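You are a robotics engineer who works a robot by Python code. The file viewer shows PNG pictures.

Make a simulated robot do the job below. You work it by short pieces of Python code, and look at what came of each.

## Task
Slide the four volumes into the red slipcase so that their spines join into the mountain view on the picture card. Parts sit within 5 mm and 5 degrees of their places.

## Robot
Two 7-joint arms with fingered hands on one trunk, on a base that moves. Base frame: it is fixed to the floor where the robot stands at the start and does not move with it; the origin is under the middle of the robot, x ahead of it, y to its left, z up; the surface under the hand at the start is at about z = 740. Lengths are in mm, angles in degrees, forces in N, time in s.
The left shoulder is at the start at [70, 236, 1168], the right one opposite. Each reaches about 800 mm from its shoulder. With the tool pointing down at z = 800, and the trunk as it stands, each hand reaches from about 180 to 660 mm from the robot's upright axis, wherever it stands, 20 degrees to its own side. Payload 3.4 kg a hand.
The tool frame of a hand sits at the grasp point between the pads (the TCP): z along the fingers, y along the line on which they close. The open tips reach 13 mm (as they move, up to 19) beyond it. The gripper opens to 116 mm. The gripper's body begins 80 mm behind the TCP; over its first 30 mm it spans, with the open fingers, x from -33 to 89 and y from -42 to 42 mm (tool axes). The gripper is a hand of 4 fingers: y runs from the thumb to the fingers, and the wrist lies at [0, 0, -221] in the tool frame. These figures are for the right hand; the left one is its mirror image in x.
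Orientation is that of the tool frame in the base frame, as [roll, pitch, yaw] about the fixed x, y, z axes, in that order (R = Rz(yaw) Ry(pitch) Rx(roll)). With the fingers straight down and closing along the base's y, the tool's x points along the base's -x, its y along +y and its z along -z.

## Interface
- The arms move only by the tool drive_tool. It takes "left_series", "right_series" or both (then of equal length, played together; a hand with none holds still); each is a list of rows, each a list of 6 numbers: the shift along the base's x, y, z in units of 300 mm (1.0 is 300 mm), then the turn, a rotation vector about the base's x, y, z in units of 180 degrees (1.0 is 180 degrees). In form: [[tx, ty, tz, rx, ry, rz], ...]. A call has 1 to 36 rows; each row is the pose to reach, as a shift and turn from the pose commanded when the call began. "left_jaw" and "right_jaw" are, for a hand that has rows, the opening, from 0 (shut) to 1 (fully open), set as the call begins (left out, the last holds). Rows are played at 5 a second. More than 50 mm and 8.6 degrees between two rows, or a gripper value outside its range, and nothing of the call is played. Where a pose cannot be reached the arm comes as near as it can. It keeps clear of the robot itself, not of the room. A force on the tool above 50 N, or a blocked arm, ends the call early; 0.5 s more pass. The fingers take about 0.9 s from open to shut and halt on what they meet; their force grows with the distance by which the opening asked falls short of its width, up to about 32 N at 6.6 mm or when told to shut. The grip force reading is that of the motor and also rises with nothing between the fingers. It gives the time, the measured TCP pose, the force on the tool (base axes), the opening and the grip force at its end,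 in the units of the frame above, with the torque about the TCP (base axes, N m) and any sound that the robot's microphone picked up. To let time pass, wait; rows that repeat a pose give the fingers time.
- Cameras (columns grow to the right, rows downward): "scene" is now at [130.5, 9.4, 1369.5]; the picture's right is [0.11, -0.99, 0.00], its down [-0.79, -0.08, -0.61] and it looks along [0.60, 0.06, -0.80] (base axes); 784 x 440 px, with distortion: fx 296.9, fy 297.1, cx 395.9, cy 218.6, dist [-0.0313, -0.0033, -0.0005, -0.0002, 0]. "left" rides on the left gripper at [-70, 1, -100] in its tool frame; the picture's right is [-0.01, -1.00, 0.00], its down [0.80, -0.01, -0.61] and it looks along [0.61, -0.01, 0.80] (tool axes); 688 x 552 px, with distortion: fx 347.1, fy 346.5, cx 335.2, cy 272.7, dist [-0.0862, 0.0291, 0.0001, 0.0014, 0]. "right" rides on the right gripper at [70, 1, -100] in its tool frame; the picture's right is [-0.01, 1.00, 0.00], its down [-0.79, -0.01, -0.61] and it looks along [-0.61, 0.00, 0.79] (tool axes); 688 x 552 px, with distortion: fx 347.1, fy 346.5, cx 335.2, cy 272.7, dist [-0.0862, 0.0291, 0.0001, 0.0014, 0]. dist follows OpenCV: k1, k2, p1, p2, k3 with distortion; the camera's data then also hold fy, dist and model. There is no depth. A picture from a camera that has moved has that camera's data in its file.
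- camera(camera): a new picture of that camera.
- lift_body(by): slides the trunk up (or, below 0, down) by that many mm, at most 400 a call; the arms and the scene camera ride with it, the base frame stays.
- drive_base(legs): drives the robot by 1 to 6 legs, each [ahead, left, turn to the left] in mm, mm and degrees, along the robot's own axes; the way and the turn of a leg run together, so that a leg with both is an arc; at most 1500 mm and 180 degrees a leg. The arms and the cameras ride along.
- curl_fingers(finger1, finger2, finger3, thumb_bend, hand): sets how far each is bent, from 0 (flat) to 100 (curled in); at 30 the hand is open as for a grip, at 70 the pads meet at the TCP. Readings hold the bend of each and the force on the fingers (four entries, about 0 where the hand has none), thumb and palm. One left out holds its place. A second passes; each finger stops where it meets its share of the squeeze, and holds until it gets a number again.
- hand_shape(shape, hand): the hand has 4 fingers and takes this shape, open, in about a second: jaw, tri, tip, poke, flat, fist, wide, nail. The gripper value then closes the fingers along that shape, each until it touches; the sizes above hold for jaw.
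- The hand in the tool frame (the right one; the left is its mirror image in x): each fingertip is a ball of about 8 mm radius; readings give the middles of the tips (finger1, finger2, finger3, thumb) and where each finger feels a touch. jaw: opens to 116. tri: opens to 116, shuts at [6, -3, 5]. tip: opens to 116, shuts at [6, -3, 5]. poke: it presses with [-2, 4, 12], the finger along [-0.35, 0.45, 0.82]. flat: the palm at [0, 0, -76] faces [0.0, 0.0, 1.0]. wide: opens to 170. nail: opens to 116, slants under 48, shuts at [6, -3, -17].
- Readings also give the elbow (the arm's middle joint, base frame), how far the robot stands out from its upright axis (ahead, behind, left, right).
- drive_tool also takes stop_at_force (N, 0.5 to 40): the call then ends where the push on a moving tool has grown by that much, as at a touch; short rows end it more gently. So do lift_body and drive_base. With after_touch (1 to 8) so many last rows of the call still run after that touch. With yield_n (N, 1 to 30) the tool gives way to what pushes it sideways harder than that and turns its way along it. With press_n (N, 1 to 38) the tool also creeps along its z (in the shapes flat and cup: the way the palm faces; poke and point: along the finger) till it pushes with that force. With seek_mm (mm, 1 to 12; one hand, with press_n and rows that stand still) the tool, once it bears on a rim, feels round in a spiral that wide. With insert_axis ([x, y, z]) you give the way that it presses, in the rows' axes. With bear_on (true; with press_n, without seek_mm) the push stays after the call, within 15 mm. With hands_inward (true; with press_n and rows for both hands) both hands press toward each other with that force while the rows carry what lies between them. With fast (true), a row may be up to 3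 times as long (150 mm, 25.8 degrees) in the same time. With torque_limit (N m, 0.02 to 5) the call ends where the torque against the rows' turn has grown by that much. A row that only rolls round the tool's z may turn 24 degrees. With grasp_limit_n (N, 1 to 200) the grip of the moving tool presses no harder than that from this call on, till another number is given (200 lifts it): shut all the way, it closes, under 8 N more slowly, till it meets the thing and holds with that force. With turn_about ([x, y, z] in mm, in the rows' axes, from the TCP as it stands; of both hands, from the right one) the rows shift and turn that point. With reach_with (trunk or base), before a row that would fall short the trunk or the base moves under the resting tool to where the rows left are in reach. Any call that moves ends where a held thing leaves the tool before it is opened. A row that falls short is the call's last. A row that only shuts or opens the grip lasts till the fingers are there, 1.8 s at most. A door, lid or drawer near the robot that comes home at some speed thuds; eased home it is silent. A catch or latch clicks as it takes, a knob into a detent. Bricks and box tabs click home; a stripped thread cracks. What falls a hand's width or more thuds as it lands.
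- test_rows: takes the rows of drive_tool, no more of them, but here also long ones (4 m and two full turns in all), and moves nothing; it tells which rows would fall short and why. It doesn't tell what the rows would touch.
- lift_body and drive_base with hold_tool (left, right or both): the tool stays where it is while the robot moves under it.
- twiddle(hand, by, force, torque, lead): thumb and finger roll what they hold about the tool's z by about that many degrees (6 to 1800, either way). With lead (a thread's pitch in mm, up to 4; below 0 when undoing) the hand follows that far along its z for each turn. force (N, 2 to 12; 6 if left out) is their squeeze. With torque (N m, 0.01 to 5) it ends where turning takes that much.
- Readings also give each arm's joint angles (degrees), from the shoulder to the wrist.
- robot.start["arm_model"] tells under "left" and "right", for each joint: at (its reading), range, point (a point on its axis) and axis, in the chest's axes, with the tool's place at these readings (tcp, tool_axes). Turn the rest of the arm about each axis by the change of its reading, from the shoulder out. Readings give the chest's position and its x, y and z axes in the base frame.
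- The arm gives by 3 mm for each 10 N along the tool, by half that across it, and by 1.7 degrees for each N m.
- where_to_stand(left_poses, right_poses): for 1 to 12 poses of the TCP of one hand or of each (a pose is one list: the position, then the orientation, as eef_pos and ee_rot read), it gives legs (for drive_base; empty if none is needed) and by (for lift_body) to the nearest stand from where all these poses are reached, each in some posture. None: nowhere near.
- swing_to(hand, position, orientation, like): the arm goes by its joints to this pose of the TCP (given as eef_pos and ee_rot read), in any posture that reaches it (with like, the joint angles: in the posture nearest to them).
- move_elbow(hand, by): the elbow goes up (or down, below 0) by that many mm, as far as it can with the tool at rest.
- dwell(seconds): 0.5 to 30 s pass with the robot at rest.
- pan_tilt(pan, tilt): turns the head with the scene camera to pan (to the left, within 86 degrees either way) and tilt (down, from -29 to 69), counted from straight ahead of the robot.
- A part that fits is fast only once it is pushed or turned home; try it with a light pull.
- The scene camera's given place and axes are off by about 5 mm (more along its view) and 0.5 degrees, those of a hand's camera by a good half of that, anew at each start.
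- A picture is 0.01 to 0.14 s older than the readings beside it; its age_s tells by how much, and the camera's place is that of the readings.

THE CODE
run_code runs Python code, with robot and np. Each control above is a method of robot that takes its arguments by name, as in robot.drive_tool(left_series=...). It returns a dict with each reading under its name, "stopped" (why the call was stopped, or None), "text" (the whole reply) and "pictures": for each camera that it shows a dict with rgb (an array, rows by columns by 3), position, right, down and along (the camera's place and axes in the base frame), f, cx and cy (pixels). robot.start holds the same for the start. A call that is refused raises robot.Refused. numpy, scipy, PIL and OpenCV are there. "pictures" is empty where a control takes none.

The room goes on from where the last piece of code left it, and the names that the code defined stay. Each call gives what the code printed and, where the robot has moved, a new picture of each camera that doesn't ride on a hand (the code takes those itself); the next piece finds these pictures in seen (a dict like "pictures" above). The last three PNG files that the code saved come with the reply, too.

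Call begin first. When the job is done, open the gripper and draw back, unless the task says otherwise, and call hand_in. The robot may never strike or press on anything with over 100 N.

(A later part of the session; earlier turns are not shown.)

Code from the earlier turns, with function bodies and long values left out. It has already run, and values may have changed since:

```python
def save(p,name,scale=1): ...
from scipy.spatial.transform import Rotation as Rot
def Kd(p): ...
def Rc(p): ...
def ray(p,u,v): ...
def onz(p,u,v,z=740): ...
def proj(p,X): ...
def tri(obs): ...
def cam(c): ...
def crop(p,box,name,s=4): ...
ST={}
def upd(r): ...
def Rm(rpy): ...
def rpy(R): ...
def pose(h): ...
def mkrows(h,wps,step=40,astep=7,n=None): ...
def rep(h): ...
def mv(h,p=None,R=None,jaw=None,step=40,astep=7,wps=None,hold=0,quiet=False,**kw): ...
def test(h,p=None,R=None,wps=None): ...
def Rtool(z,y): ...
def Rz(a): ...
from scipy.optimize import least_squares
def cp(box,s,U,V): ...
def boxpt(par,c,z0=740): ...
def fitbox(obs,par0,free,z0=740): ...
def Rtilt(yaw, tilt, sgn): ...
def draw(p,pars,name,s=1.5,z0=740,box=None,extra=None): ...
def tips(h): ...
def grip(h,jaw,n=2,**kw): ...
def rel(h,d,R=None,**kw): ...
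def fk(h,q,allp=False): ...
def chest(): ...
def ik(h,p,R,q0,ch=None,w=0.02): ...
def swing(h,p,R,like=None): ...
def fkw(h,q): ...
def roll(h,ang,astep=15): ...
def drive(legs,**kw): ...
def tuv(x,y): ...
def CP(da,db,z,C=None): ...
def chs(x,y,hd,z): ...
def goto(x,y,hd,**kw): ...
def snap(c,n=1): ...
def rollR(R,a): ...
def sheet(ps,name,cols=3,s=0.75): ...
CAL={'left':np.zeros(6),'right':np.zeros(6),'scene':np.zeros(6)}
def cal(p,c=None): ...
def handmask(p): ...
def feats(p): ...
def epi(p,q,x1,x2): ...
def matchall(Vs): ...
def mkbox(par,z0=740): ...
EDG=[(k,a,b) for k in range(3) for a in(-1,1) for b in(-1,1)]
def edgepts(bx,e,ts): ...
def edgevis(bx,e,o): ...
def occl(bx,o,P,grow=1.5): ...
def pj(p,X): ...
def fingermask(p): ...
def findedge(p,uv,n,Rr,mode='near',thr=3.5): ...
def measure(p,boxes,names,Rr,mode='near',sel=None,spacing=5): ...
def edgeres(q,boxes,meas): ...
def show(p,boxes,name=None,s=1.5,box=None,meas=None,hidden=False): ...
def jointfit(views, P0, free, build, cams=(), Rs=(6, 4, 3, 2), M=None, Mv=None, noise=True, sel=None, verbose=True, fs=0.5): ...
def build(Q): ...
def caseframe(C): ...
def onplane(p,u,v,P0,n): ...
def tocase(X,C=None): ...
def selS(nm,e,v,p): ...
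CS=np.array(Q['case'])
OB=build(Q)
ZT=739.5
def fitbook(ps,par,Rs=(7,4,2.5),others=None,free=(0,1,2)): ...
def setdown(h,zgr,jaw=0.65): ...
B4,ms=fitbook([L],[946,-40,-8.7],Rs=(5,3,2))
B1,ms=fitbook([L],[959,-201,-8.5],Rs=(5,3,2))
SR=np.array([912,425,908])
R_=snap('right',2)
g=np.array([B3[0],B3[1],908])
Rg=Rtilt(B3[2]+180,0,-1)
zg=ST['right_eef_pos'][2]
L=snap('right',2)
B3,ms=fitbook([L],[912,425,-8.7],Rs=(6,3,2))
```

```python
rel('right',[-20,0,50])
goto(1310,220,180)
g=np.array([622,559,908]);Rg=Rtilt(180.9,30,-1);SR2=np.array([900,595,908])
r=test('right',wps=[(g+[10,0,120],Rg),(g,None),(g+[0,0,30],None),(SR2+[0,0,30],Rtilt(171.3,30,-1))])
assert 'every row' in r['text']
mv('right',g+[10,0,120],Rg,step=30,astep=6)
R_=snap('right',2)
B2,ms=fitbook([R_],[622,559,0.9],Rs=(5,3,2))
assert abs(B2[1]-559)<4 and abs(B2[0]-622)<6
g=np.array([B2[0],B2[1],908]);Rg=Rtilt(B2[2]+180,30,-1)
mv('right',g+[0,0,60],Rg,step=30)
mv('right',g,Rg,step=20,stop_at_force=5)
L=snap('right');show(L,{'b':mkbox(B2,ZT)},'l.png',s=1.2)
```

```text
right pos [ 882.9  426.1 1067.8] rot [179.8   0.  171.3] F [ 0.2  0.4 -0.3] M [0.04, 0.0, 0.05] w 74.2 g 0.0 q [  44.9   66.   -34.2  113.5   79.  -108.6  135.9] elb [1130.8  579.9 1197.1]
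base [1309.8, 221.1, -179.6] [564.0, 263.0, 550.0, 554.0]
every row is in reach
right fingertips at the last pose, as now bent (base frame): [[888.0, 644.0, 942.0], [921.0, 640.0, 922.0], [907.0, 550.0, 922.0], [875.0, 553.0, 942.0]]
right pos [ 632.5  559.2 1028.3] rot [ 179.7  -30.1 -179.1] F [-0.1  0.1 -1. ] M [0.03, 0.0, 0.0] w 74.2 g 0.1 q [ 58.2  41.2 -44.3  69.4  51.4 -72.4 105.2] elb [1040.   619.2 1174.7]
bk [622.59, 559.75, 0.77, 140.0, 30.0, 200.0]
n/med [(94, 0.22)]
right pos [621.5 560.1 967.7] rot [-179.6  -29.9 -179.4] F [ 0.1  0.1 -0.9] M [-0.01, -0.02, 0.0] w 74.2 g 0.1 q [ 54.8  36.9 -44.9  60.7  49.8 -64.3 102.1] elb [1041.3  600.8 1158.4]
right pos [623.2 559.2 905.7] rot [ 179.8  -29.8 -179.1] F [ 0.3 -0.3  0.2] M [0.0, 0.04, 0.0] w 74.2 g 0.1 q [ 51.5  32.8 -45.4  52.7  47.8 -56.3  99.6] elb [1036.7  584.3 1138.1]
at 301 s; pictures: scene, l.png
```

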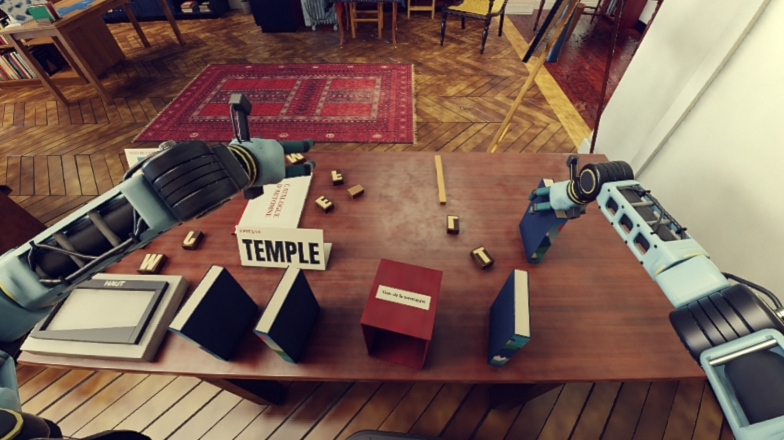

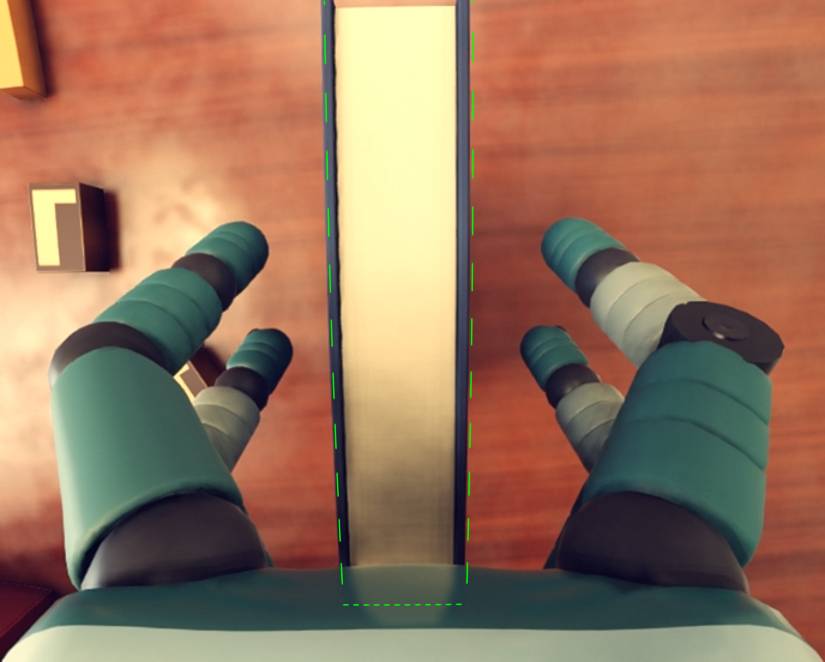

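```python
rel('right',[0,-1,0],quiet=True)
grip('right',0); zg=ST['right_eef_pos'][2]
rel('right',[0,0,20],step=7,hold=3); print(ST['right_mean force'])
assert ST['right_mean force'][2]<-3
mv('right',wps=[(g+[0,0,35],Rg),([760,600,943],None),(SR2+[0,0,35],Rtilt(171.3,30,-1))],step=30,astep=5)
setdown('right',zg)
rel('right',[-10,0,120],step=25)
L=snap('right',2)
B2,ms=fitbook([L],[900,595,-8.7],Rs=(6,3,2))
OB['b2']=mkbox(B2,ZT)
```

```text
right pos [622.2 559.1 905.6] rot [ 179.8  -29.8 -179.1] F [-2.8 -0.6 -0.2] M [0.07, -0.06, -0.02] w 28.3 g 32.2 q [ 51.4  32.8 -45.5  52.9  47.6 -56.2  99.8] elb [1038.8  585.1 1135.3]
  tips [[19.3, 19.2, 4.1], [-19.6, 18.9, 4.1], [-18.9, -19.9, 4.4], [18.6, -19.8, 3.6]] ff [28.7, 28.8, 28.3, 0.0, 29.2, 0.0]
right pos [622.9 560.  926.2] rot [ 179.8  -29.8 -179.1] F [-0.1 -0.6 -5.4] M [-0.01, 0.01, 0.0] w 28.3 g 31.5 q [ 51.9  34.4 -44.7  56.6  47.6 -59.3 101. ] elb [1042.7  591.9 1140.8]
[0.24, -0.12, -5.07]
right pos [899.7 593.  941.4] rot [-179.9  -30.4  171.5] F [-0.4  0.2 -6. ] M [0.03, -0.02, -0.03] w 28.3 g 32.0 q [ 10.3  98.9 -44.3 131.2  38.9 -43.7 162.3] elb [1222.1  727.7 1298.8]
STOPPED stopped in row 8 (right hand): the force on the tool changed by as much as was asked; the commanded pose now lies on the row's line, as far along as the tool got
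F [-0.25, 0.34, -3.76] [900.6, 594.9, 906.4]
F [-0.43, -0.14, -4.67] [900.6, 594.9, 906.4]
F [-1.79, -0.31, -1.06] [900.1, 594.9, 906.0]
right pos [900.8 595.4 905.9] rot [-179.8  -30.3  171.5] F [-0.5  0.  -0.8] M [0.0, 0.01, 0.0] w 74.7 g 0.0 q [  8.   92.9 -46.4 126.8  32.4 -43.2 163.2] elb [1218.2  727.5 1266.4]
  tips [[18.7, 46.0, 3.9], [-19.5, 45.7, 5.1], [-19.2, -45.8, 5.1], [19.1, -45.4, 4.3]] ff [0.0, 0.0, 0.0, 0.0, 0.1, 0.1]
right pos [ 892.1  593.9 1023.4] rot [-179.9  -30.3  171.5] F [0.1 0.6 1.1] M [0.0, 0.04, -0.01] w 74.7 g 0.0 q [ 17.1 109.7 -37.1 135.8  60.  -45.2 153.4] elb [1240.2  717.1 1351.3]
bk [898.55, 595.47, -9.89, 140.0, 30.0, 200.0]
n/med [(62, 0.48)]
at 318 s; pictures: scene
```

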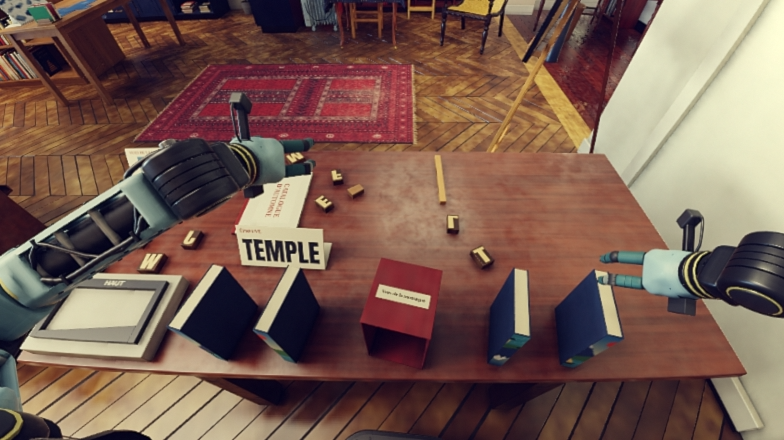

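```python
rel('right',[0,0,60],quiet=True)
goto(1590,230,180)
for h,sg,y in(('right',-1,430),('left',1,10)):
    mv(h,[1030,y,1150],Rtilt(180,75,sg),step=30,astep=6)
    r=upd(robot.move_elbow(hand=h,by=-200));rep(h)
goto(1590,230,171.4)
upd(robot.lift_body(by=-150,hold_tool='both'))
for h in('left','right'):rep(h)
print(ST['chest position'])
robot.pan_tilt(pan=-5,tilt=42)
```

```text
base [1592.4, 224.9, 179.7] [565.0, 263.0, 549.0, 563.0]
right pos [1031.8  431.  1149.3] rot [ 179.5  -75.  -179.6] F [-0.8 -0.6 -0.3] M [-0.02, -0.01, -0.04] w 74.7 g 0.0 q [ 26.8  51.  -36.7 133.   -1.7 -67.6 150.2] elb [1420.7  665.  1116.9]
right pos [1030.7  429.6 1148. ] rot [ 179.3  -74.9 -179.2] F [-0.8 -0.8 -0.7] M [0.0, -0.02, 0.03] w 74.7 g 0.1 q [  7.1  12.3 -11.2 132.7  -6.1 -64.4 107.9] elb [1464.4  512.9 1009.4]
left pos [1030.    11.6 1150.3] rot [-179.6   75.     0.2] F [-0.1 -0.4  0. ] M [0.02, -0.03, -0.01] w 75.4 g 0.0 q [ 29.4  57.8 -39.6 133.6  -0.1 -65.5 155.9] elb [1422.1 -230.6 1143.1]
left pos [1030.1   11.9 1151.5] rot [-179.7   75.     0.1] F [0.  0.2 0. ] M [0.01, -0.01, 0.02] w 75.1 g 0.1 q [  5.9  11.2  -8.  133.5  -3.9 -63.9 105.1] elb [1464.2  -56.2 1002.8]
base [1589.6, 231.3, 171.2] [583.0, 263.0, 342.0, 347.0]
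left pos [1003.1  100.1 1151.2] rot [-179.5   75.    -8.1] F [ 0.  -0.3  1.4] M [-0.03, 0.02, 0.0] w 75.1 g 0.1 q [ 37.    8.9  -7.3 132.3   2.4 -93.4 101.5] elb [1294.7   -2.4  918.7]
right pos [1063.2  514.4 1149.5] rot [179.4 -74.8 172.3] F [-0.1  0.1  0. ] M [-0.02, -0.04, -0.02] w 74.7 g 0.1 q [ 37.7   8.6  -9.9 131.4   1.  -93.2 102.9] elb [1371.6  536.4  922.9]
[1586.8, 231.4, 1122.8]
at 334 s; pictures: scene
```

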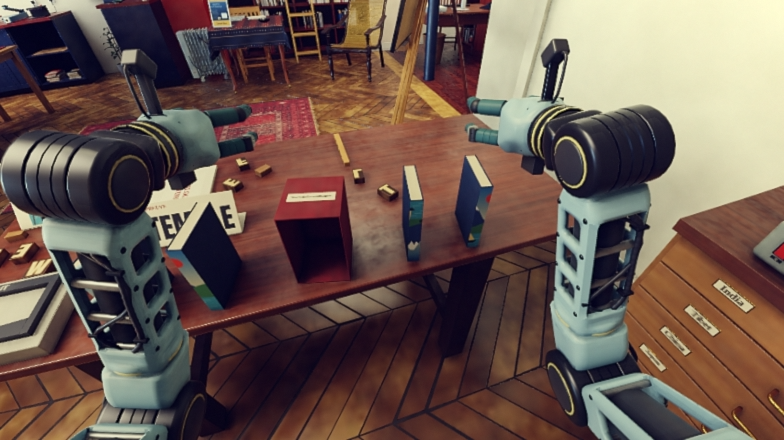

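```python
def BP(B,da,z,db=0):
    a=Rz(B[2])@np.array([1,0,0.]);b=Rz(B[2])@np.array([0,1,0.])
    return np.array([B[0],B[1],ZT+z])+a*(70+da)+b*db
Rh=Rtilt(B3[2]+180,90,-1)
r=test('right',wps=[(BP(B3,80,260),Rtilt(B3[2]+180,85,-1)),(BP(B3,70,130),Rh),(BP(B3,-20,100),Rh)])
assert 'every row' in r['text']
mv('right',wps=[(BP(B3,80,260),Rtilt(B3[2]+180,85,-1)),(BP(B3,70,150),Rh)],step=30,astep=6,hold=1)
R_=snap('right',2)
B3n,ms=fitbook([R_],B3,Rs=(5,3,2))
show(R_,{'b':mkbox(B3n,ZT)},'r.png',s=1.5,meas=ms[0])
```

```text
right hand would fall short: row 9 (row 9: joint 7 at its end (1 is at the shoulder); short by 7.0 mm and 0.0 degrees; another posture of the arm reaches the last pose; with reach_with the robot looks for a place from which the rows are in reach)
right fingertips at the last pose, as now bent (base frame): [[965.0, 464.0, 858.0], [964.0, 463.0, 820.0], [950.0, 373.0, 820.0], [951.0, 373.0, 858.0]]
Traceback (most recent call last):
  File "code59", line 7, in <module>
    assert 'every row' in r['text']
           ^^^^^^^^^^^^^^^^^^^^^^^^
AssertionError
at 334 s; pictures: scene
```

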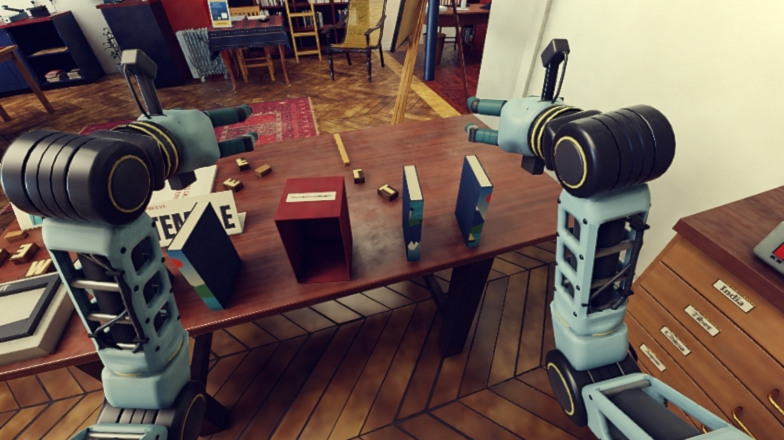

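```python
upd(robot.lift_body(by=-80))
r=test('right',wps=[(BP(B3,80,260),Rtilt(B3[2]+180,85,-1)),(BP(B3,70,130),Rh),(BP(B3,-20,100),Rh)])
assert 'every row' in r['text']
mv('right',wps=[(BP(B3,80,260),Rtilt(B3[2]+180,85,-1)),(BP(B3,70,150),Rh)],step=30,astep=6,hold=1)
R_=snap('right',2)
B3n,ms=fitbook([R_],B3,Rs=(5,3,2))
show(R_,{'b':mkbox(B3n,ZT)},'r.png',s=1.5,meas=ms[0])
```

```text
every row is in reach
right fingertips at the last pose, as now bent (base frame): [[965.0, 464.0, 858.0], [964.0, 463.0, 820.0], [950.0, 373.0, 820.0], [951.0, 373.0, 858.0]]
right pos [1051.2  406.1  888.7] rot [ 47.3 -89.8 -55.7] F [0.4 0.1 0.2] M [-0.02, -0.02, 0.0] w 74.7 g 0.0 q [  5.2  11.7 -35.2 120.4 -48.7 -47.9 142.1] elb [1512.1  520.5  776.3]
bk [911.68, 425.98, -7.45, 140.0, 30.0, 200.0]
n/med [(167, 0.34)]
at 339 s; pictures: scene, r.png
```

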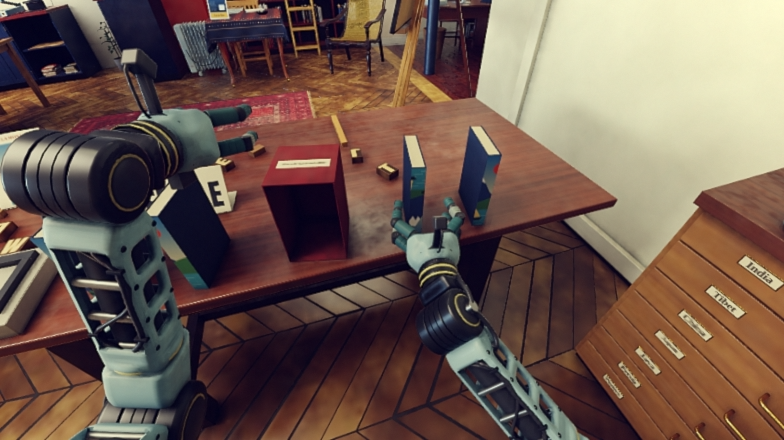

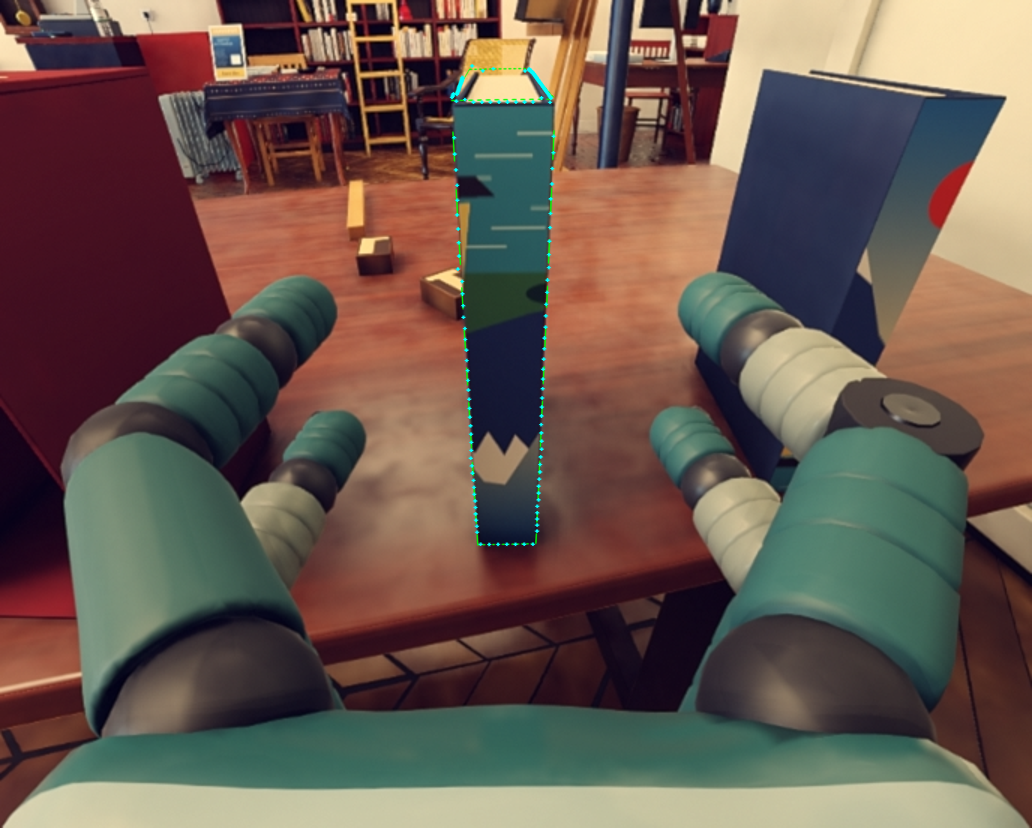

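```python
def refix(Bn,yaw):
    S=BP(Bn,0,0);c=S-70*Rz(yaw)@np.array([1,0,0.]);return np.array([c[0],c[1],yaw,140,30,200])
B3=refix(B3n,-8.57);Rh=Rtilt(B3[2]+180,90,-1)
mv('right',BP(B3,35,92),Rh,step=25)
mv('right',BP(B3,-42,92),Rh,step=15,stop_at_force=4)
R_=snap('right');show(R_,{'b':mkbox(B3,ZT)},'r.png',s=1.2)
```

```text
right pos [1014.2  411.6  834. ] rot [-108.9  -89.6  100.2] F [-0.3 -0.5  1.2] M [-0.01, -0.03, 0.0] w 74.7 g 0.1 q [  6.8   9.2 -33.3 106.2 -56.7 -39.2 153.5] elb [1502.2  511.6  774.9]
right pos [940.8 421.1 827.9] rot [ 49.6 -89.6 -58.2] F [-0.5  0.4 -0.7] M [0.03, 0.0, -0.01] w 74.7 g 0.0 q [ 18.4   3.1 -29.1  88.1 -57.9 -31.9 155.9] elb [1446.7  493.7  788.7]
at 344 s; pictures: scene, r.png
```

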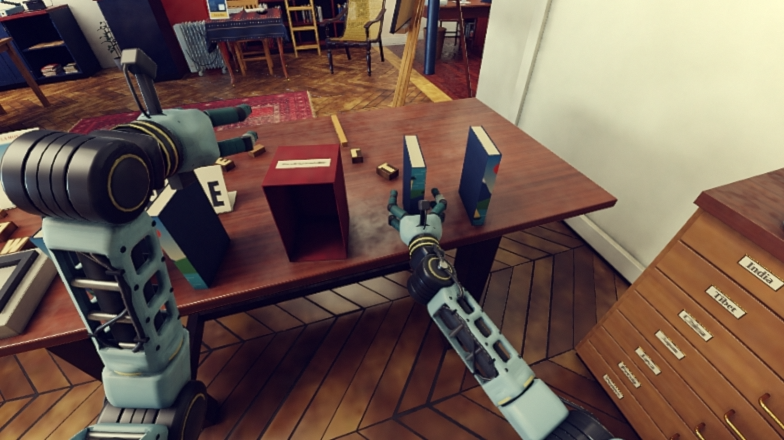

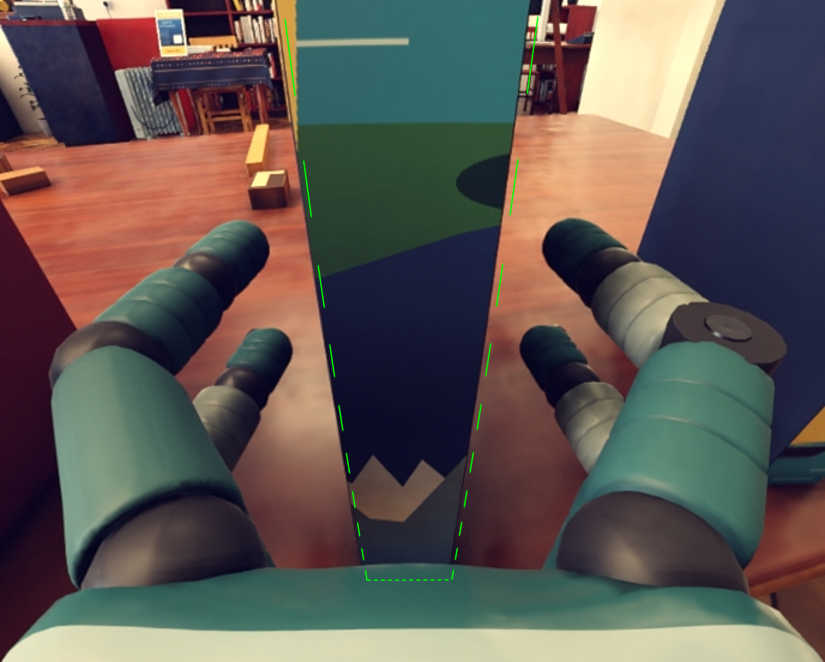

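```python
grip('right',0); zg=ST['right_eef_pos'][2]; Pg,Rg=pose('right')
rel('right',[0,0,60],step=10,hold=3); print(ST['right_mean force'])
assert ST['right_mean force'][2]<-3
q=np.array(ST['right_joint angles']);q2=q.copy();q2[6]+=10
print(Rot.from_matrix(fk('right',q)[1].T@fk('right',q2)[1]).as_rotvec(degrees=True))
p,R=pose('right');z=R[:,2]
rows=[[0,0,0]+[float(x) for x in z*(-180)*i/24/180] for i in range(1,25)]
print(robot.test_rows(right_series=rows)['text'])
```

```text
right pos [939.6 421.5 828.5] rot [ 53.  -89.7 -61.6] F [-1.5 -1.  -0.1] M [-0.02, -0.03, -0.04] w 26.4 g 32.0 q [ 18.5   3.  -29.1  88.  -58.  -32.  156. ] elb [1444.9  492.6  787.9]
  tips [[19.6, 19.6, 3.9], [-19.4, 18.4, 3.6], [-18.6, -20.0, 3.7], [19.2, -19.3, 3.5]] ff [28.7, 29.3, 29.2, 0.1, 30.0, 0.0]
right pos [940.  422.8 887.3] rot [ 113.6  -89.6 -122.1] F [ 0.   0.2 -5.2] M [-0.03, -0.16, 0.0] w 26.4 g 32.3 q [ 22.1   4.3 -29.5  96.  -43.3 -39.  141.8] elb [1432.3  498.8  795.8]
[0.26, -0.13, -5.46]
[-0. -0. 10.]
every row is in reach
right fingertips at the last pose, as now bent (base frame): [[934.0, 403.0, 870.0], [934.0, 404.0, 908.0], [940.0, 442.0, 908.0], [941.0, 441.0, 870.0]]
at 348 s; pictures: scene
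```

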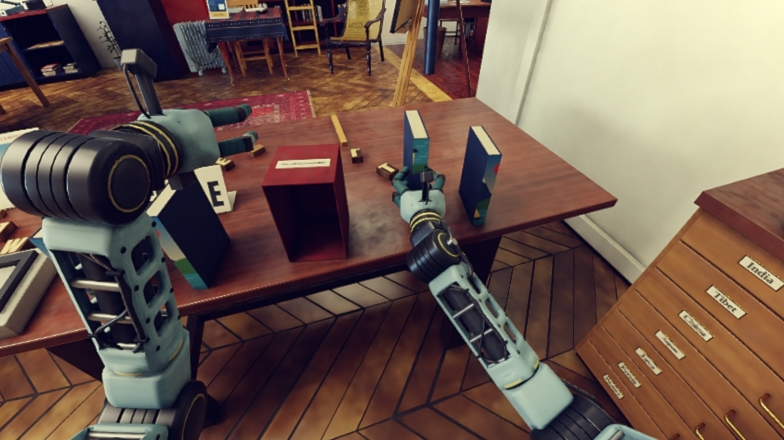

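```python
roll('right',-180,astep=7)
S=snap('scene',2);crop(S,(330,80,530,280),'s.png',5)
```

```text
right pos [941.7 421.  888.6] rot [-177.6   89.5   -6.1] F [-0.3  0.9 -5.2] M [0.0, -0.16, 0.0] w 26.5 g 31.5 q [ 60.5  30.9 -80.7  96.3 -27.  -64.2   3.7] elb [1354.4  621.5  923.4]
at 355 s; pictures: scene, s.png
```

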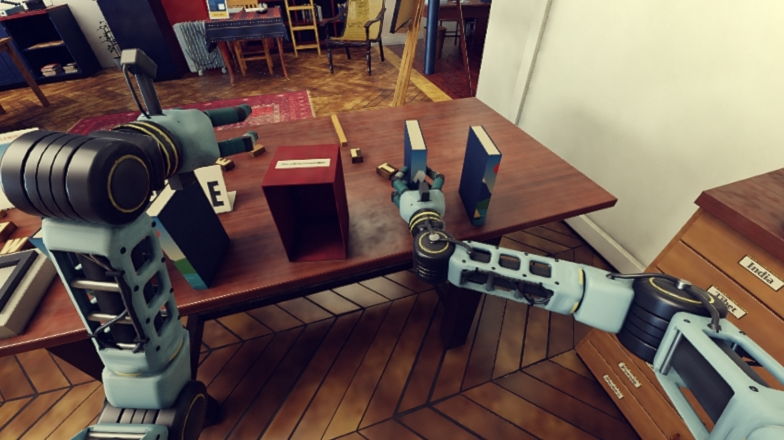

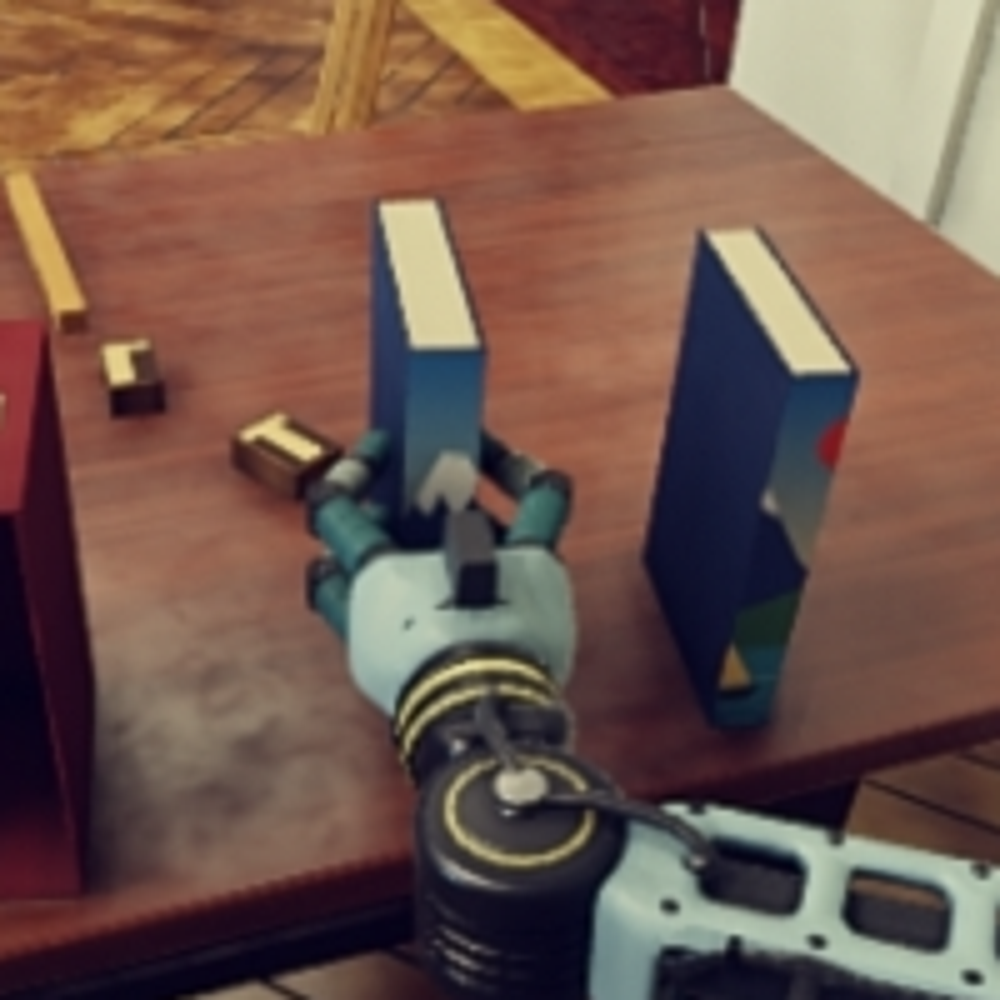

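```python
print(np.round(pose('right')[1],3).tolist())
setdown('right',851)
p,R=pose('right')
mv('right',p-R[:,2]*130+[0,0,10],R,step=20)
S=snap('scene',2);crop(S,(330,80,530,280),'s.png',4)
```

```text
[[0.009, -0.148, -0.989], [-0.001, -0.989, 0.148], [-1.0, -0.0, -0.009]]
STOPPED stopped in row 9 (right hand): the force on the tool changed by as much as was asked; the commanded pose now lies on the row's line, as far along as the tool got
F [0.51, -0.25, -3.43] [941.4, 420.3, 853.4]
F [0.27, -0.98, 0.4] [941.6, 420.6, 853.2]
right pos [941.3 421.8 852.1] rot [-165.4   89.7    6. ] F [-0.1 -0.3 -0.1] M [-0.01, 0.03, -0.02] w 74.8 g 0.2 q [ 56.9  29.4 -81.9  91.9 -32.8 -62.7   8.4] elb [1357.9  616.1  910.4]
  tips [[18.8, 46.5, 4.2], [-19.0, 46.4, 4.8], [-18.9, -45.3, 5.0], [19.2, -44.9, 4.9]] ff [0.0, 0.1, 0.0, 0.1, 0.0, 0.0]
right pos [1069.1  402.5  859.6] rot [-175.8   89.6   -4.4] F [-0.2 -0.1 -0.4] M [0.03, -0.04, 0.0] w 74.9 g 0.0 q [ 48.6  39.3 -85.  120.8 -38.3 -80.8   2.2] elb [1405.   652.7  890.9]
at 364 s; pictures: scene, s.png
```

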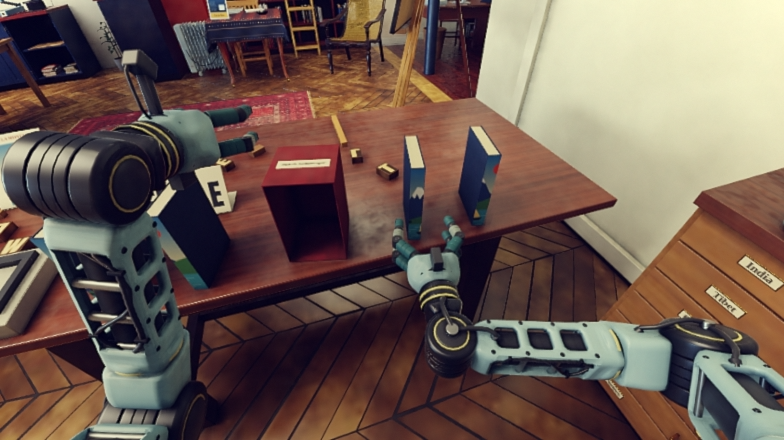

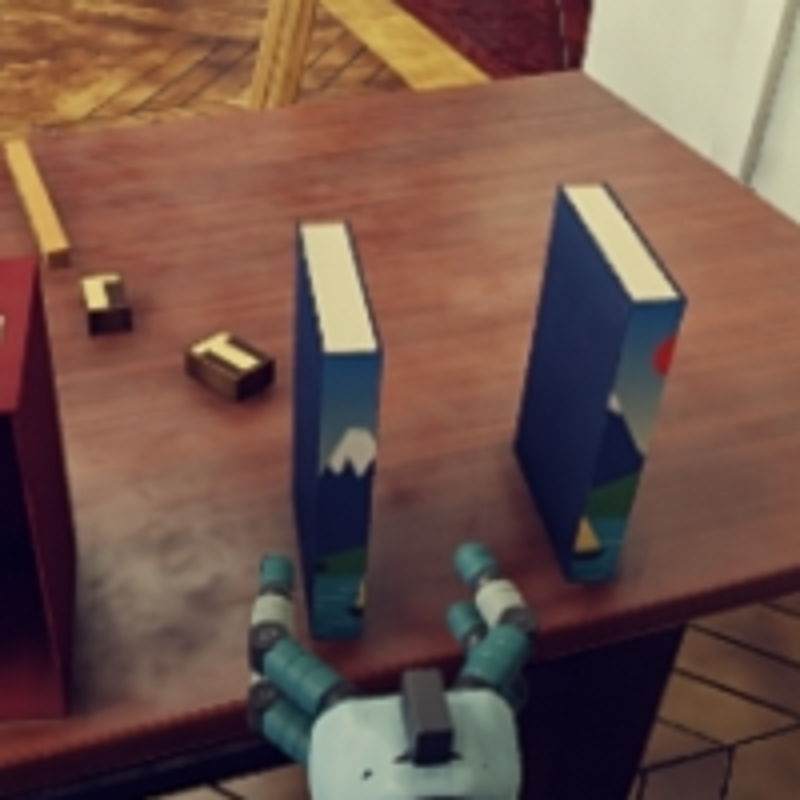

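```python
U1=snap('right',3)
rel('right',[20,-3,40],quiet=True)
U2=snap('right',3)
roll('right',180,astep=10)
U3=snap('right',3)
r=upd(robot.move_elbow(hand='right',by=-110));rep('right')
mv('right',BP(B3,50,170),Rh,hold=1)
U4=snap('right',3)
OB['b3']=mkbox(B3,ZT)
sheet([show(p,OB,s=1) for p in(U1,U2,U3,U4)],'sheet.png',cols=2,s=1)
```

```text
right pos [1089.7  398.4  901.2] rot [ 124.7  -89.7 -133.4] F [0.5 0.2 0.5] M [-0.01, 0.01, 0.03] w 74.9 g 0.0 q [ 11.   24.1 -46.6 128.9 -48.  -62.8 150.3] elb [1502.5  576.9  791.2]
right pos [1089.9  398.6  900.1] rot [ 129.3  -89.6 -137.9] F [ 0.4  0.2 -0.3] M [-0.01, 0.01, -0.01] w 74.9 g 0.1 q [ -4.2   6.6 -33.9 128.8 -50.9 -46.7 133.7] elb [1554.5  492.8  768.2]
right pos [1030.7  410.2  910.1] rot [-129.   -89.9  120.1] F [-0.2  1.   0.2] M [-0.02, -0.03, -0.01] w 74.9 g 0.1 q [  6.4   3.3 -29.5 118.6 -43.5 -45.  130.9] elb [1501.1  485.5  772. ]
at 371 s; pictures: scene, sheet.png
```

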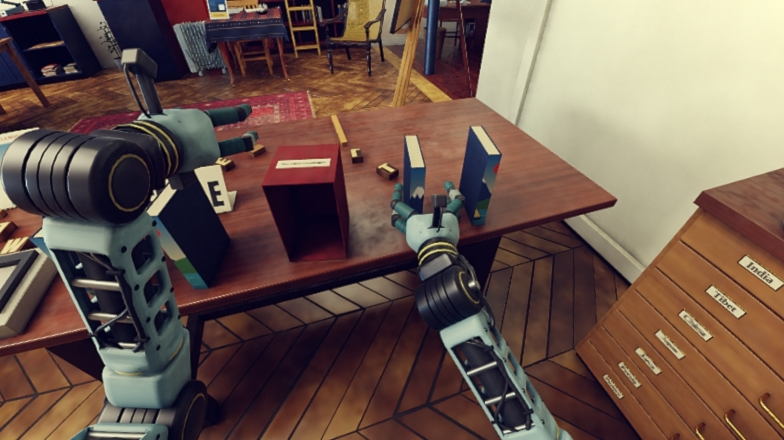

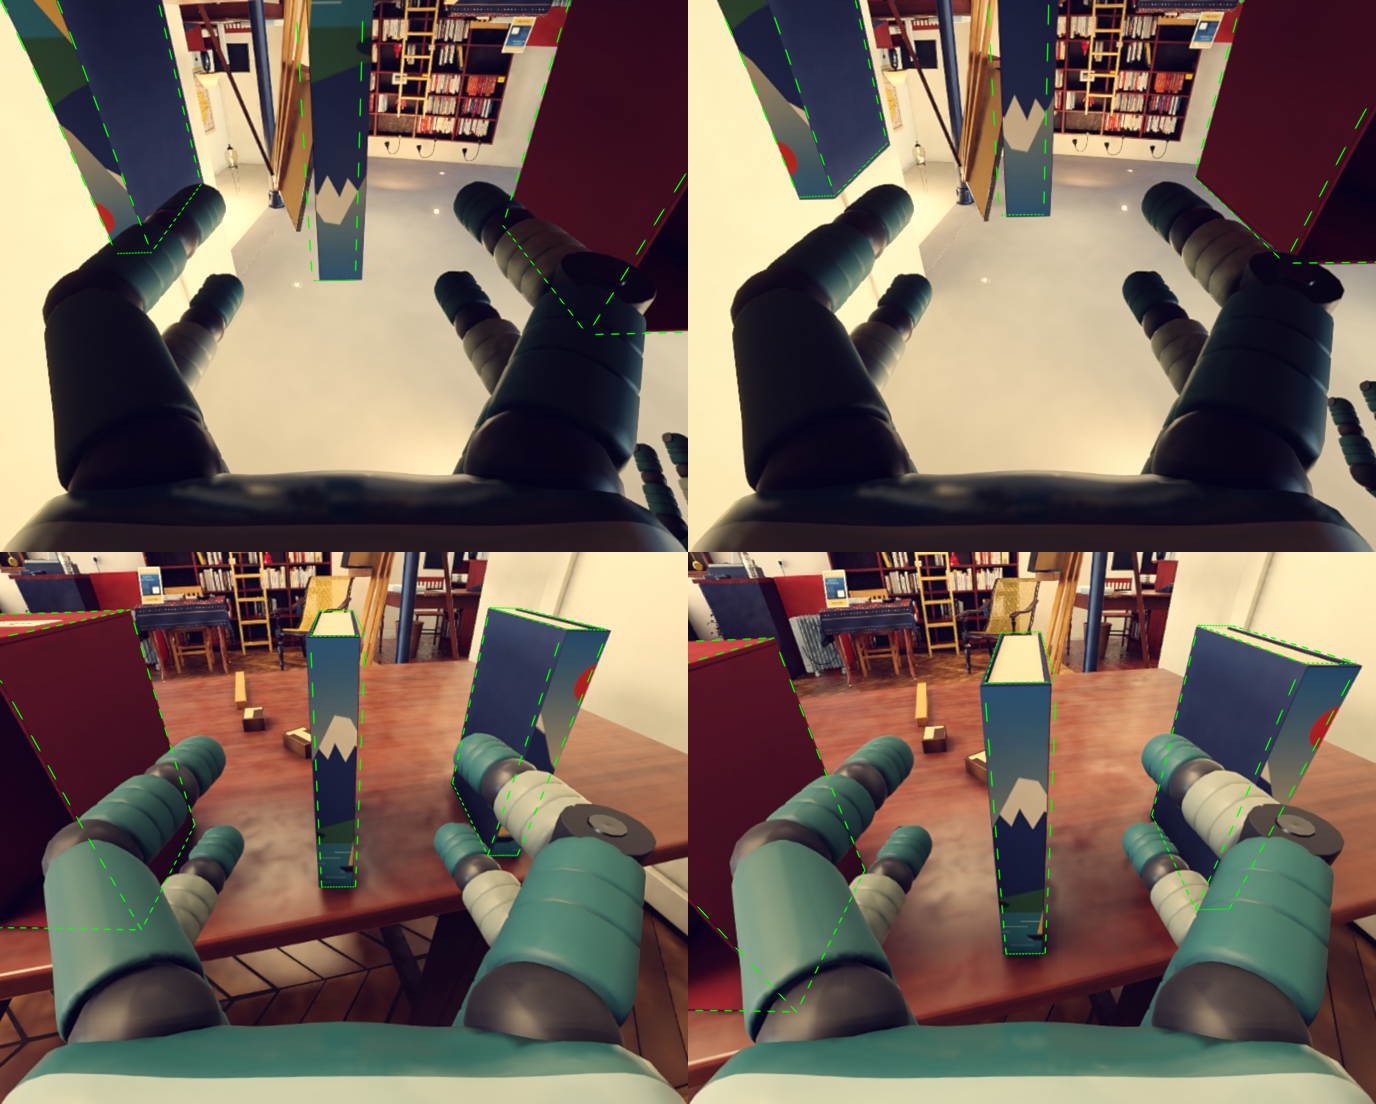

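```python
mv('right',BP(B3,160,160),Rh,quiet=True)
P=CP(620,-200,0);print(P)
goto(P[0],P[1],171.3)
for h in('left','right'):rep(h)
robot.pan_tilt(pan=-12,tilt=42)
Rh4=Rtilt(B4[2]+180,88,-1)
r=test('right',wps=[(BP(B4,70,160),Rh4),(BP(B4,-12,115),Rh4),(BP(B4,130,125),Rh4),(CP(140,45,120),Rh4),(CP(20,45,120),Rh4)])
```

```text
[1576.1 -101.9  739.5]
base [1578.2, -101.1, 171.4] [580.0, 263.0, 329.0, 332.0]
left pos [ 992.9 -230.6 1069.5] rot [-179.3   75.    -7.8] F [0.2 0.  0. ] M [0.02, -0.04, -0.05] w 75.1 g 0.2 q [ 36.9   8.7  -7.2 132.1   2.3 -93.  101.3] elb [1284.4 -334.6  840.5]
right pos [1127.2   61.6  900. ] rot [-165.3  -89.8  156.9] F [0.1 0.2 0.6] M [0.0, 0.01, -0.04] w 74.9 g 0.1 q [-14.1   8.6 -37.  136.6 -58.  -46.3 135.8] elb [1590.7  163.9  773.9]
every row is in reach
right fingertips at the last pose, as now bent (base frame): [[1023.0, 279.0, 877.0], [1023.0, 279.0, 839.0], [1009.0, 189.0, 839.0], [1008.0, 189.0, 877.0]]
at 376 s; pictures: scene
```

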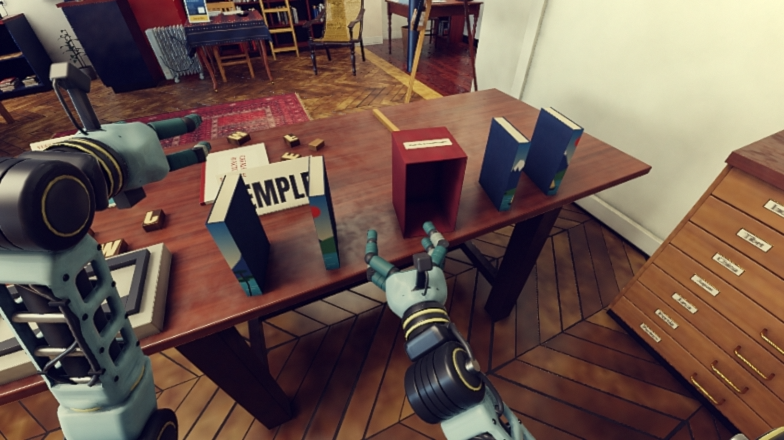

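```python
Rh4=Rtilt(B4[2]+180,90,-1)
mv('right',BP(B4,45,162),Rh4,step=25,hold=1,jaw=0.55)
R_=snap('right',2)
B4n,ms=fitbook([R_],B4,Rs=(6,3,2))
show(R_,{'b':mkbox(B4n,ZT)},'r.png',s=1.5,meas=ms[0])
print(BP(B4n,0,0),BP(B4,0,0))
```

```text
right pos [1059.2  -55.3  898.3] rot [-165.6  -89.9  157.1] F [0.2 0.8 0.3] M [0.02, -0.01, -0.01] w 62.2 g 0.1 q [  6.1  -7.2 -49.4 109.7 -67.6 -55.7 144. ] elb [1490.    95.2  779.7]
bk [944.54, -38.54, -8.15, 140.0, 30.0, 200.0]
n/med [(161, 0.46)]
[1013.8  -48.5  739.5] [1014.4  -49.2  739.5]
at 379 s; pictures: scene, r.png
```

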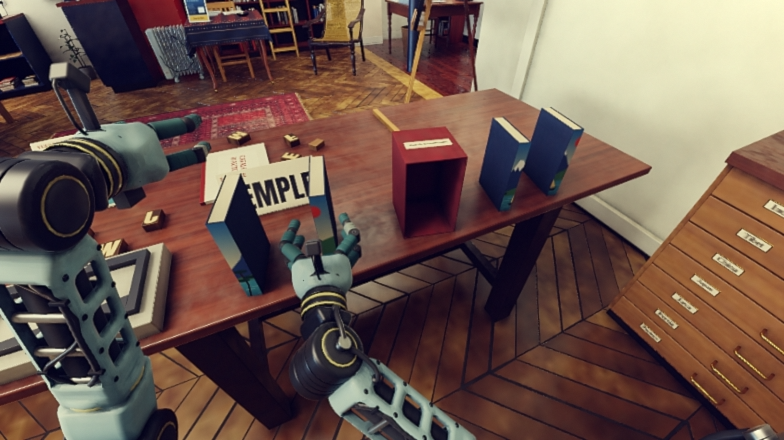

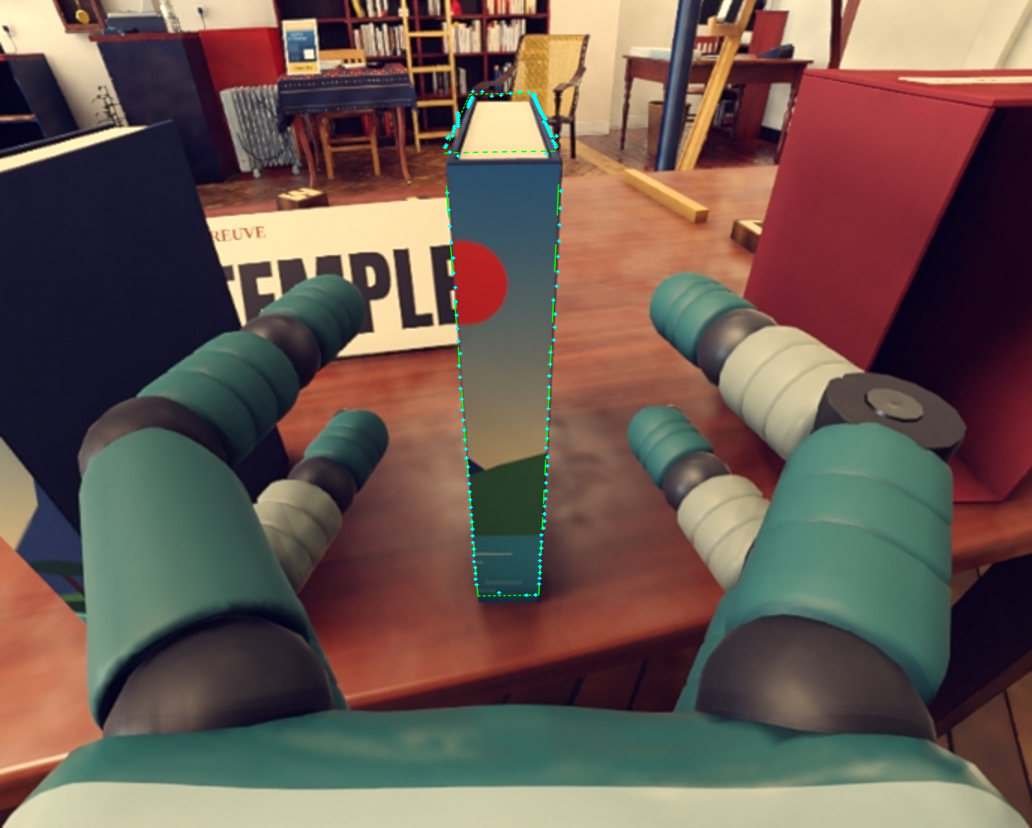

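```python
def bookboxes(v,nm='bk'):
    # v: spine-bottom-centre x,y,z ; yaw, pitch (about book y), roll (about book x)
    R=Rz(v[3])@Rot.from_euler('yx',v[4:6],degrees=True).as_matrix()
    S=np.array(v[:3],float)
    return {nm:dict(c=S+R@np.array([-70,0,100.]),R=R,s=np.array([70,15,100.]),grow=0.8),
            nm+'P':dict(c=S+R@np.array([-70.5,0,100.]),R=R,s=np.array([66.5,12.5,97.]),flat=True,parent=nm)}
CD=[139.4,127.0,209.0];WT=2.5
def caseboxes(C):
    B={'case':mkbox(list(C[:3])+CD,ZT)}
    R=B['case']['R']
    B['caseM']=dict(c=B['case']['c']+R@np.array([CD[0]/2-0.01,0,0]),R=R,s=np.array([0.01,CD[1]/2-WT,CD[2]/2-WT]),flat=True,parent='case')
    return B
def measure2(q,p,boxes,sel,Rr,occ,spacing=5):
    o=q['position'];m=fingermask(p);H,W=m.shape;res=[]
    for nm,bx in boxes.items():
        for e in EDG:
            v=edgevis(bx,e,o)
            if v==0 or not sel(nm,e,v,p,bx,o): continue
            dist=np.linalg.norm(edgepts(bx,e,np.array([0.]))[0]-o)
            E=pj(q,edgepts(bx,e,np.linspace(-1,1,9)));Lpx=np.linalg.norm(np.diff(E,axis=0),axis=1).sum()
            N=int(np.clip(Lpx/spacing,3,40));ts=np.linspace(-0.92,0.92,N)
            if bx['s'][e[0]]<20: ts*=0.75
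            P=edgepts(bx,e,ts);Pc=(P-o)@Rc(q).T
            ok=(Pc[:,2]>20)&(np.hypot(Pc[:,0],Pc[:,1])<1.6*Pc[:,2])
            for n2,b2 in list(boxes.items())+list(occ.items()):
                if n2==nm or n2==bx.get('parent') or b2.get('flat'): continue
                ok&=~occl(b2,o,P,b2.get('grow',1.0))
            uv=pj(q,P);d=pj(q,edgepts(bx,e,ts+1e-3))-uv;ln=np.linalg.norm(d,axis=1);d/=ln[:,None]+1e-12
            n=np.c_[-d[:,1],d[:,0]]
            ok&=(uv[:,0]>5)&(uv[:,0]<W-6)&(uv[:,1]>5)&(uv[:,1]<H-6)&(ln*2000>8)
            ii=np.where(ok)[0];ii=ii[m[uv[ii,1].astype(int),uv[ii,0].astype(int)]>0]
            if len(ii)<2: continue
            off=findedge(p,uv[ii],n[ii],Rr,'max' if (nm[-1]=='P' or Rr>5) else 'near');g=~np.isnan(off)
            if g.sum()<2: continue
            ii=ii[g];res.append((nm,e,ts[ii],uv[ii]+off[g,None]*n[ii],n[ii]))
    return res
def sel0(nm,e,v,p,bx,o):
    l=bx['R'].T@(o-bx['c'])
    if nm=='case': return v==1 or (e[0]==0 and e[2]==1)
    if nm=='caseM': return False
    if nm[-1]=='P':
        if l[2]<bx['s'][2]+10: return False
        if e[0]==0 and e[2]==1: return e[1]*l[1]<12
        return e==(1,-1,1) and abs(l[1])<25
    if abs(l[1])<25 and e[0]!=2 and e[2]==1: return False
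    return True
def gfit(ps,x0,sig,build,sel=sel0,Rs=(8,5,3,2),nsig=(1.5,.2),occ={},fs=0.5,verbose=True):
    x0=np.array(x0,float);sig=np.array(sig,float);k=len(x0);nv=len(ps)
    x=np.r_[x0,np.zeros(6*nv if nsig else 0)]
    def cams(x): return [cal(p,CAL[p['cam']]+(x[k+6*i:k+6*i+6] if nsig else 0)) for i,p in enumerate(ps)]
    for Rr in Rs:
        B=build(x[:k]);ms=[measure2(q,p,B,sel,Rr,occ) for q,p in zip(cams(x),ps)]
        f_=max(fs,Rr/4)
        def f(x,split=False):
            B=build(x[:k]);r=[edgeres(q,B,m) for q,m in zip(cams(x),ms)]
            if split: return r
            r=np.concatenate(r);r=np.sign(r)*f_*np.sqrt(np.log1p((r/f_)**2))
            pr=[(x[:k]-x0)/sig]
            if nsig: pr.append((x[k:].reshape(-1,6)/([nsig[0]]*3+[nsig[1]]*3)).ravel())
            return np.concatenate([r]+pr)
        x=least_squares(f,x,x_scale='jac',max_nfev=15).x
    if verbose: print('x',np.round(x[:k],2).tolist(),'n/med',[(len(r),round(float(np.median(np.abs(r))),2)) for r in f(x,True) if len(r)], 'N',np.round(x[k:],2).tolist())
    return x[:k],cams(x),ms
def show2(q,boxes,name=None,s=1.5,box=None,meas=None,hidden=False):
    keep=CAL[q['cam']];CAL[q['cam']]=np.zeros(6)
    im=show(q,boxes,name,s,box,meas,hidden);CAL[q['cam']]=keep;return im
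def standfit(p,B,name='r.png',**kw):
    v,qs,ms=gfit([p],list(BP(B,0,0))+[B[2],0,0],[5,5,3,1.5,.25,.25],bookboxes,nsig=None,**kw)
    show2(qs[0],bookboxes(v),name,s=2.5,box=(200,30,470,460),meas=ms[0])
    P,R=p['tcp'];bx=bookboxes(v)['bk']
    l=bx['R'].T@(P-v[:3]);ang=Rot.from_matrix(bx['R'].T@R@Rtilt(180,90,-1).T).as_rotvec(degrees=True)
    print('TCP in book frame',np.round(l,2).tolist(),'tool rot',np.round(ang,2).tolist());return v,l,ang
v,l,ang=standfit(R_,B4)
```

```text
x [1017.63, -48.92, 739.27, -8.31, 0.06, -0.12] n/med [(111, 0.25)] N []
TCP in book frame [41.89, -0.65, 159.07] tool rot [0.1, -0.16, -0.19]
at 379 s; pictures: r.png
```

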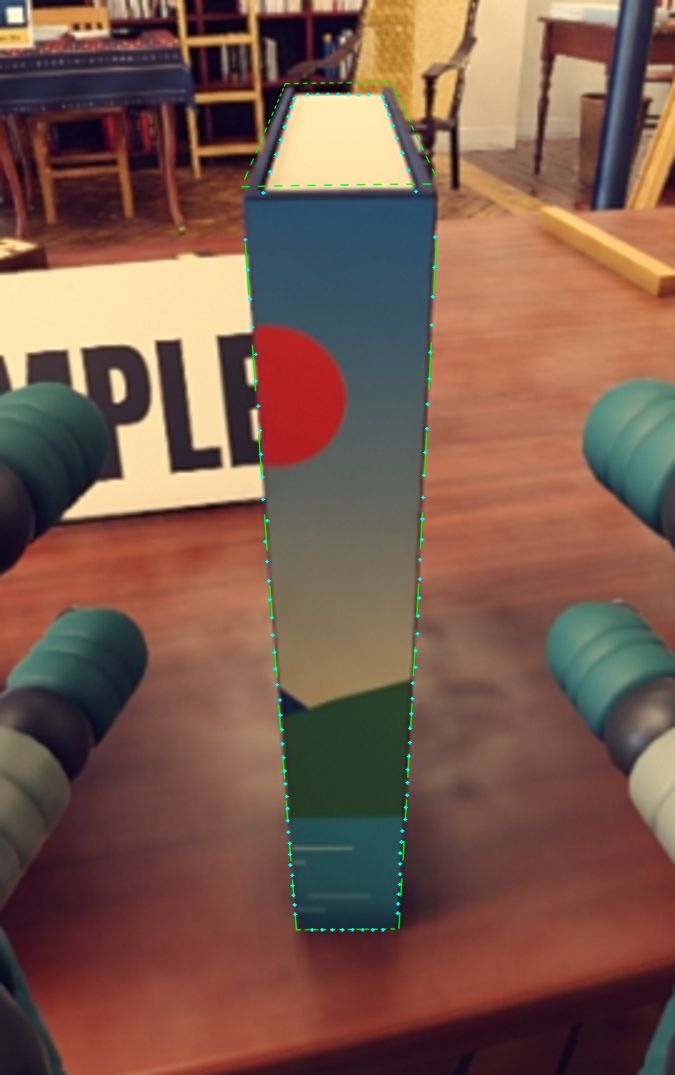

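```python
def bookboxes(v,nm='bk'):
    R=Rz(v[3])@Rot.from_euler('yx',v[4:6],degrees=True).as_matrix()
    S=np.array(v[:3],float)
    return {nm:dict(c=S+R@np.array([-70,0,100.]),R=R,s=np.array([70,15,100.]),grow=0.8),
            nm+'P':dict(c=S+R@np.array([-70.5,0,100.]),R=R,s=np.array([66.5,12.5,98.]),flat=True,parent=nm)}
def inc(h,d=(0,0,0),rv=(0,0,0),yaw=None,**kw):
    # shift d and turn rv (deg), both in axes turned by yaw (default: the case's)
    Ry=Rz(CS[2] if yaw is None else yaw);p,R=pose(h)
    return mv(h,p+Ry@np.array(d,float),Rot.from_rotvec(Ry@np.array(rv,float),degrees=True).as_matrix()@R,**kw)
inc('right',[-12-l[0],-l[1],160-l[2]],yaw=v[3],step=12,stop_at_force=4)
R_=snap('right',2)
v,l,ang=standfit(R_,B4)
```

```text
right pos [1006.4  -45.6  899.1] rot [-168.4  -89.8  159.8] F [0.1 0.  0.1] M [0.01, 0.03, 0.01] w 62.2 g 0.0 q [ 17.5  -5.7 -47.4 101.  -60.2 -56.4 147.4] elb [1438.4  109.9  792.1]
x [1015.17, -47.11, 738.28, -8.39, 0.2, -0.04] n/med [(110, 0.22)] N []
TCP in book frame [-9.45, 0.1, 160.79] tool rot [0.0, -0.4, -0.22]
at 382 s; pictures: scene, r.png
```

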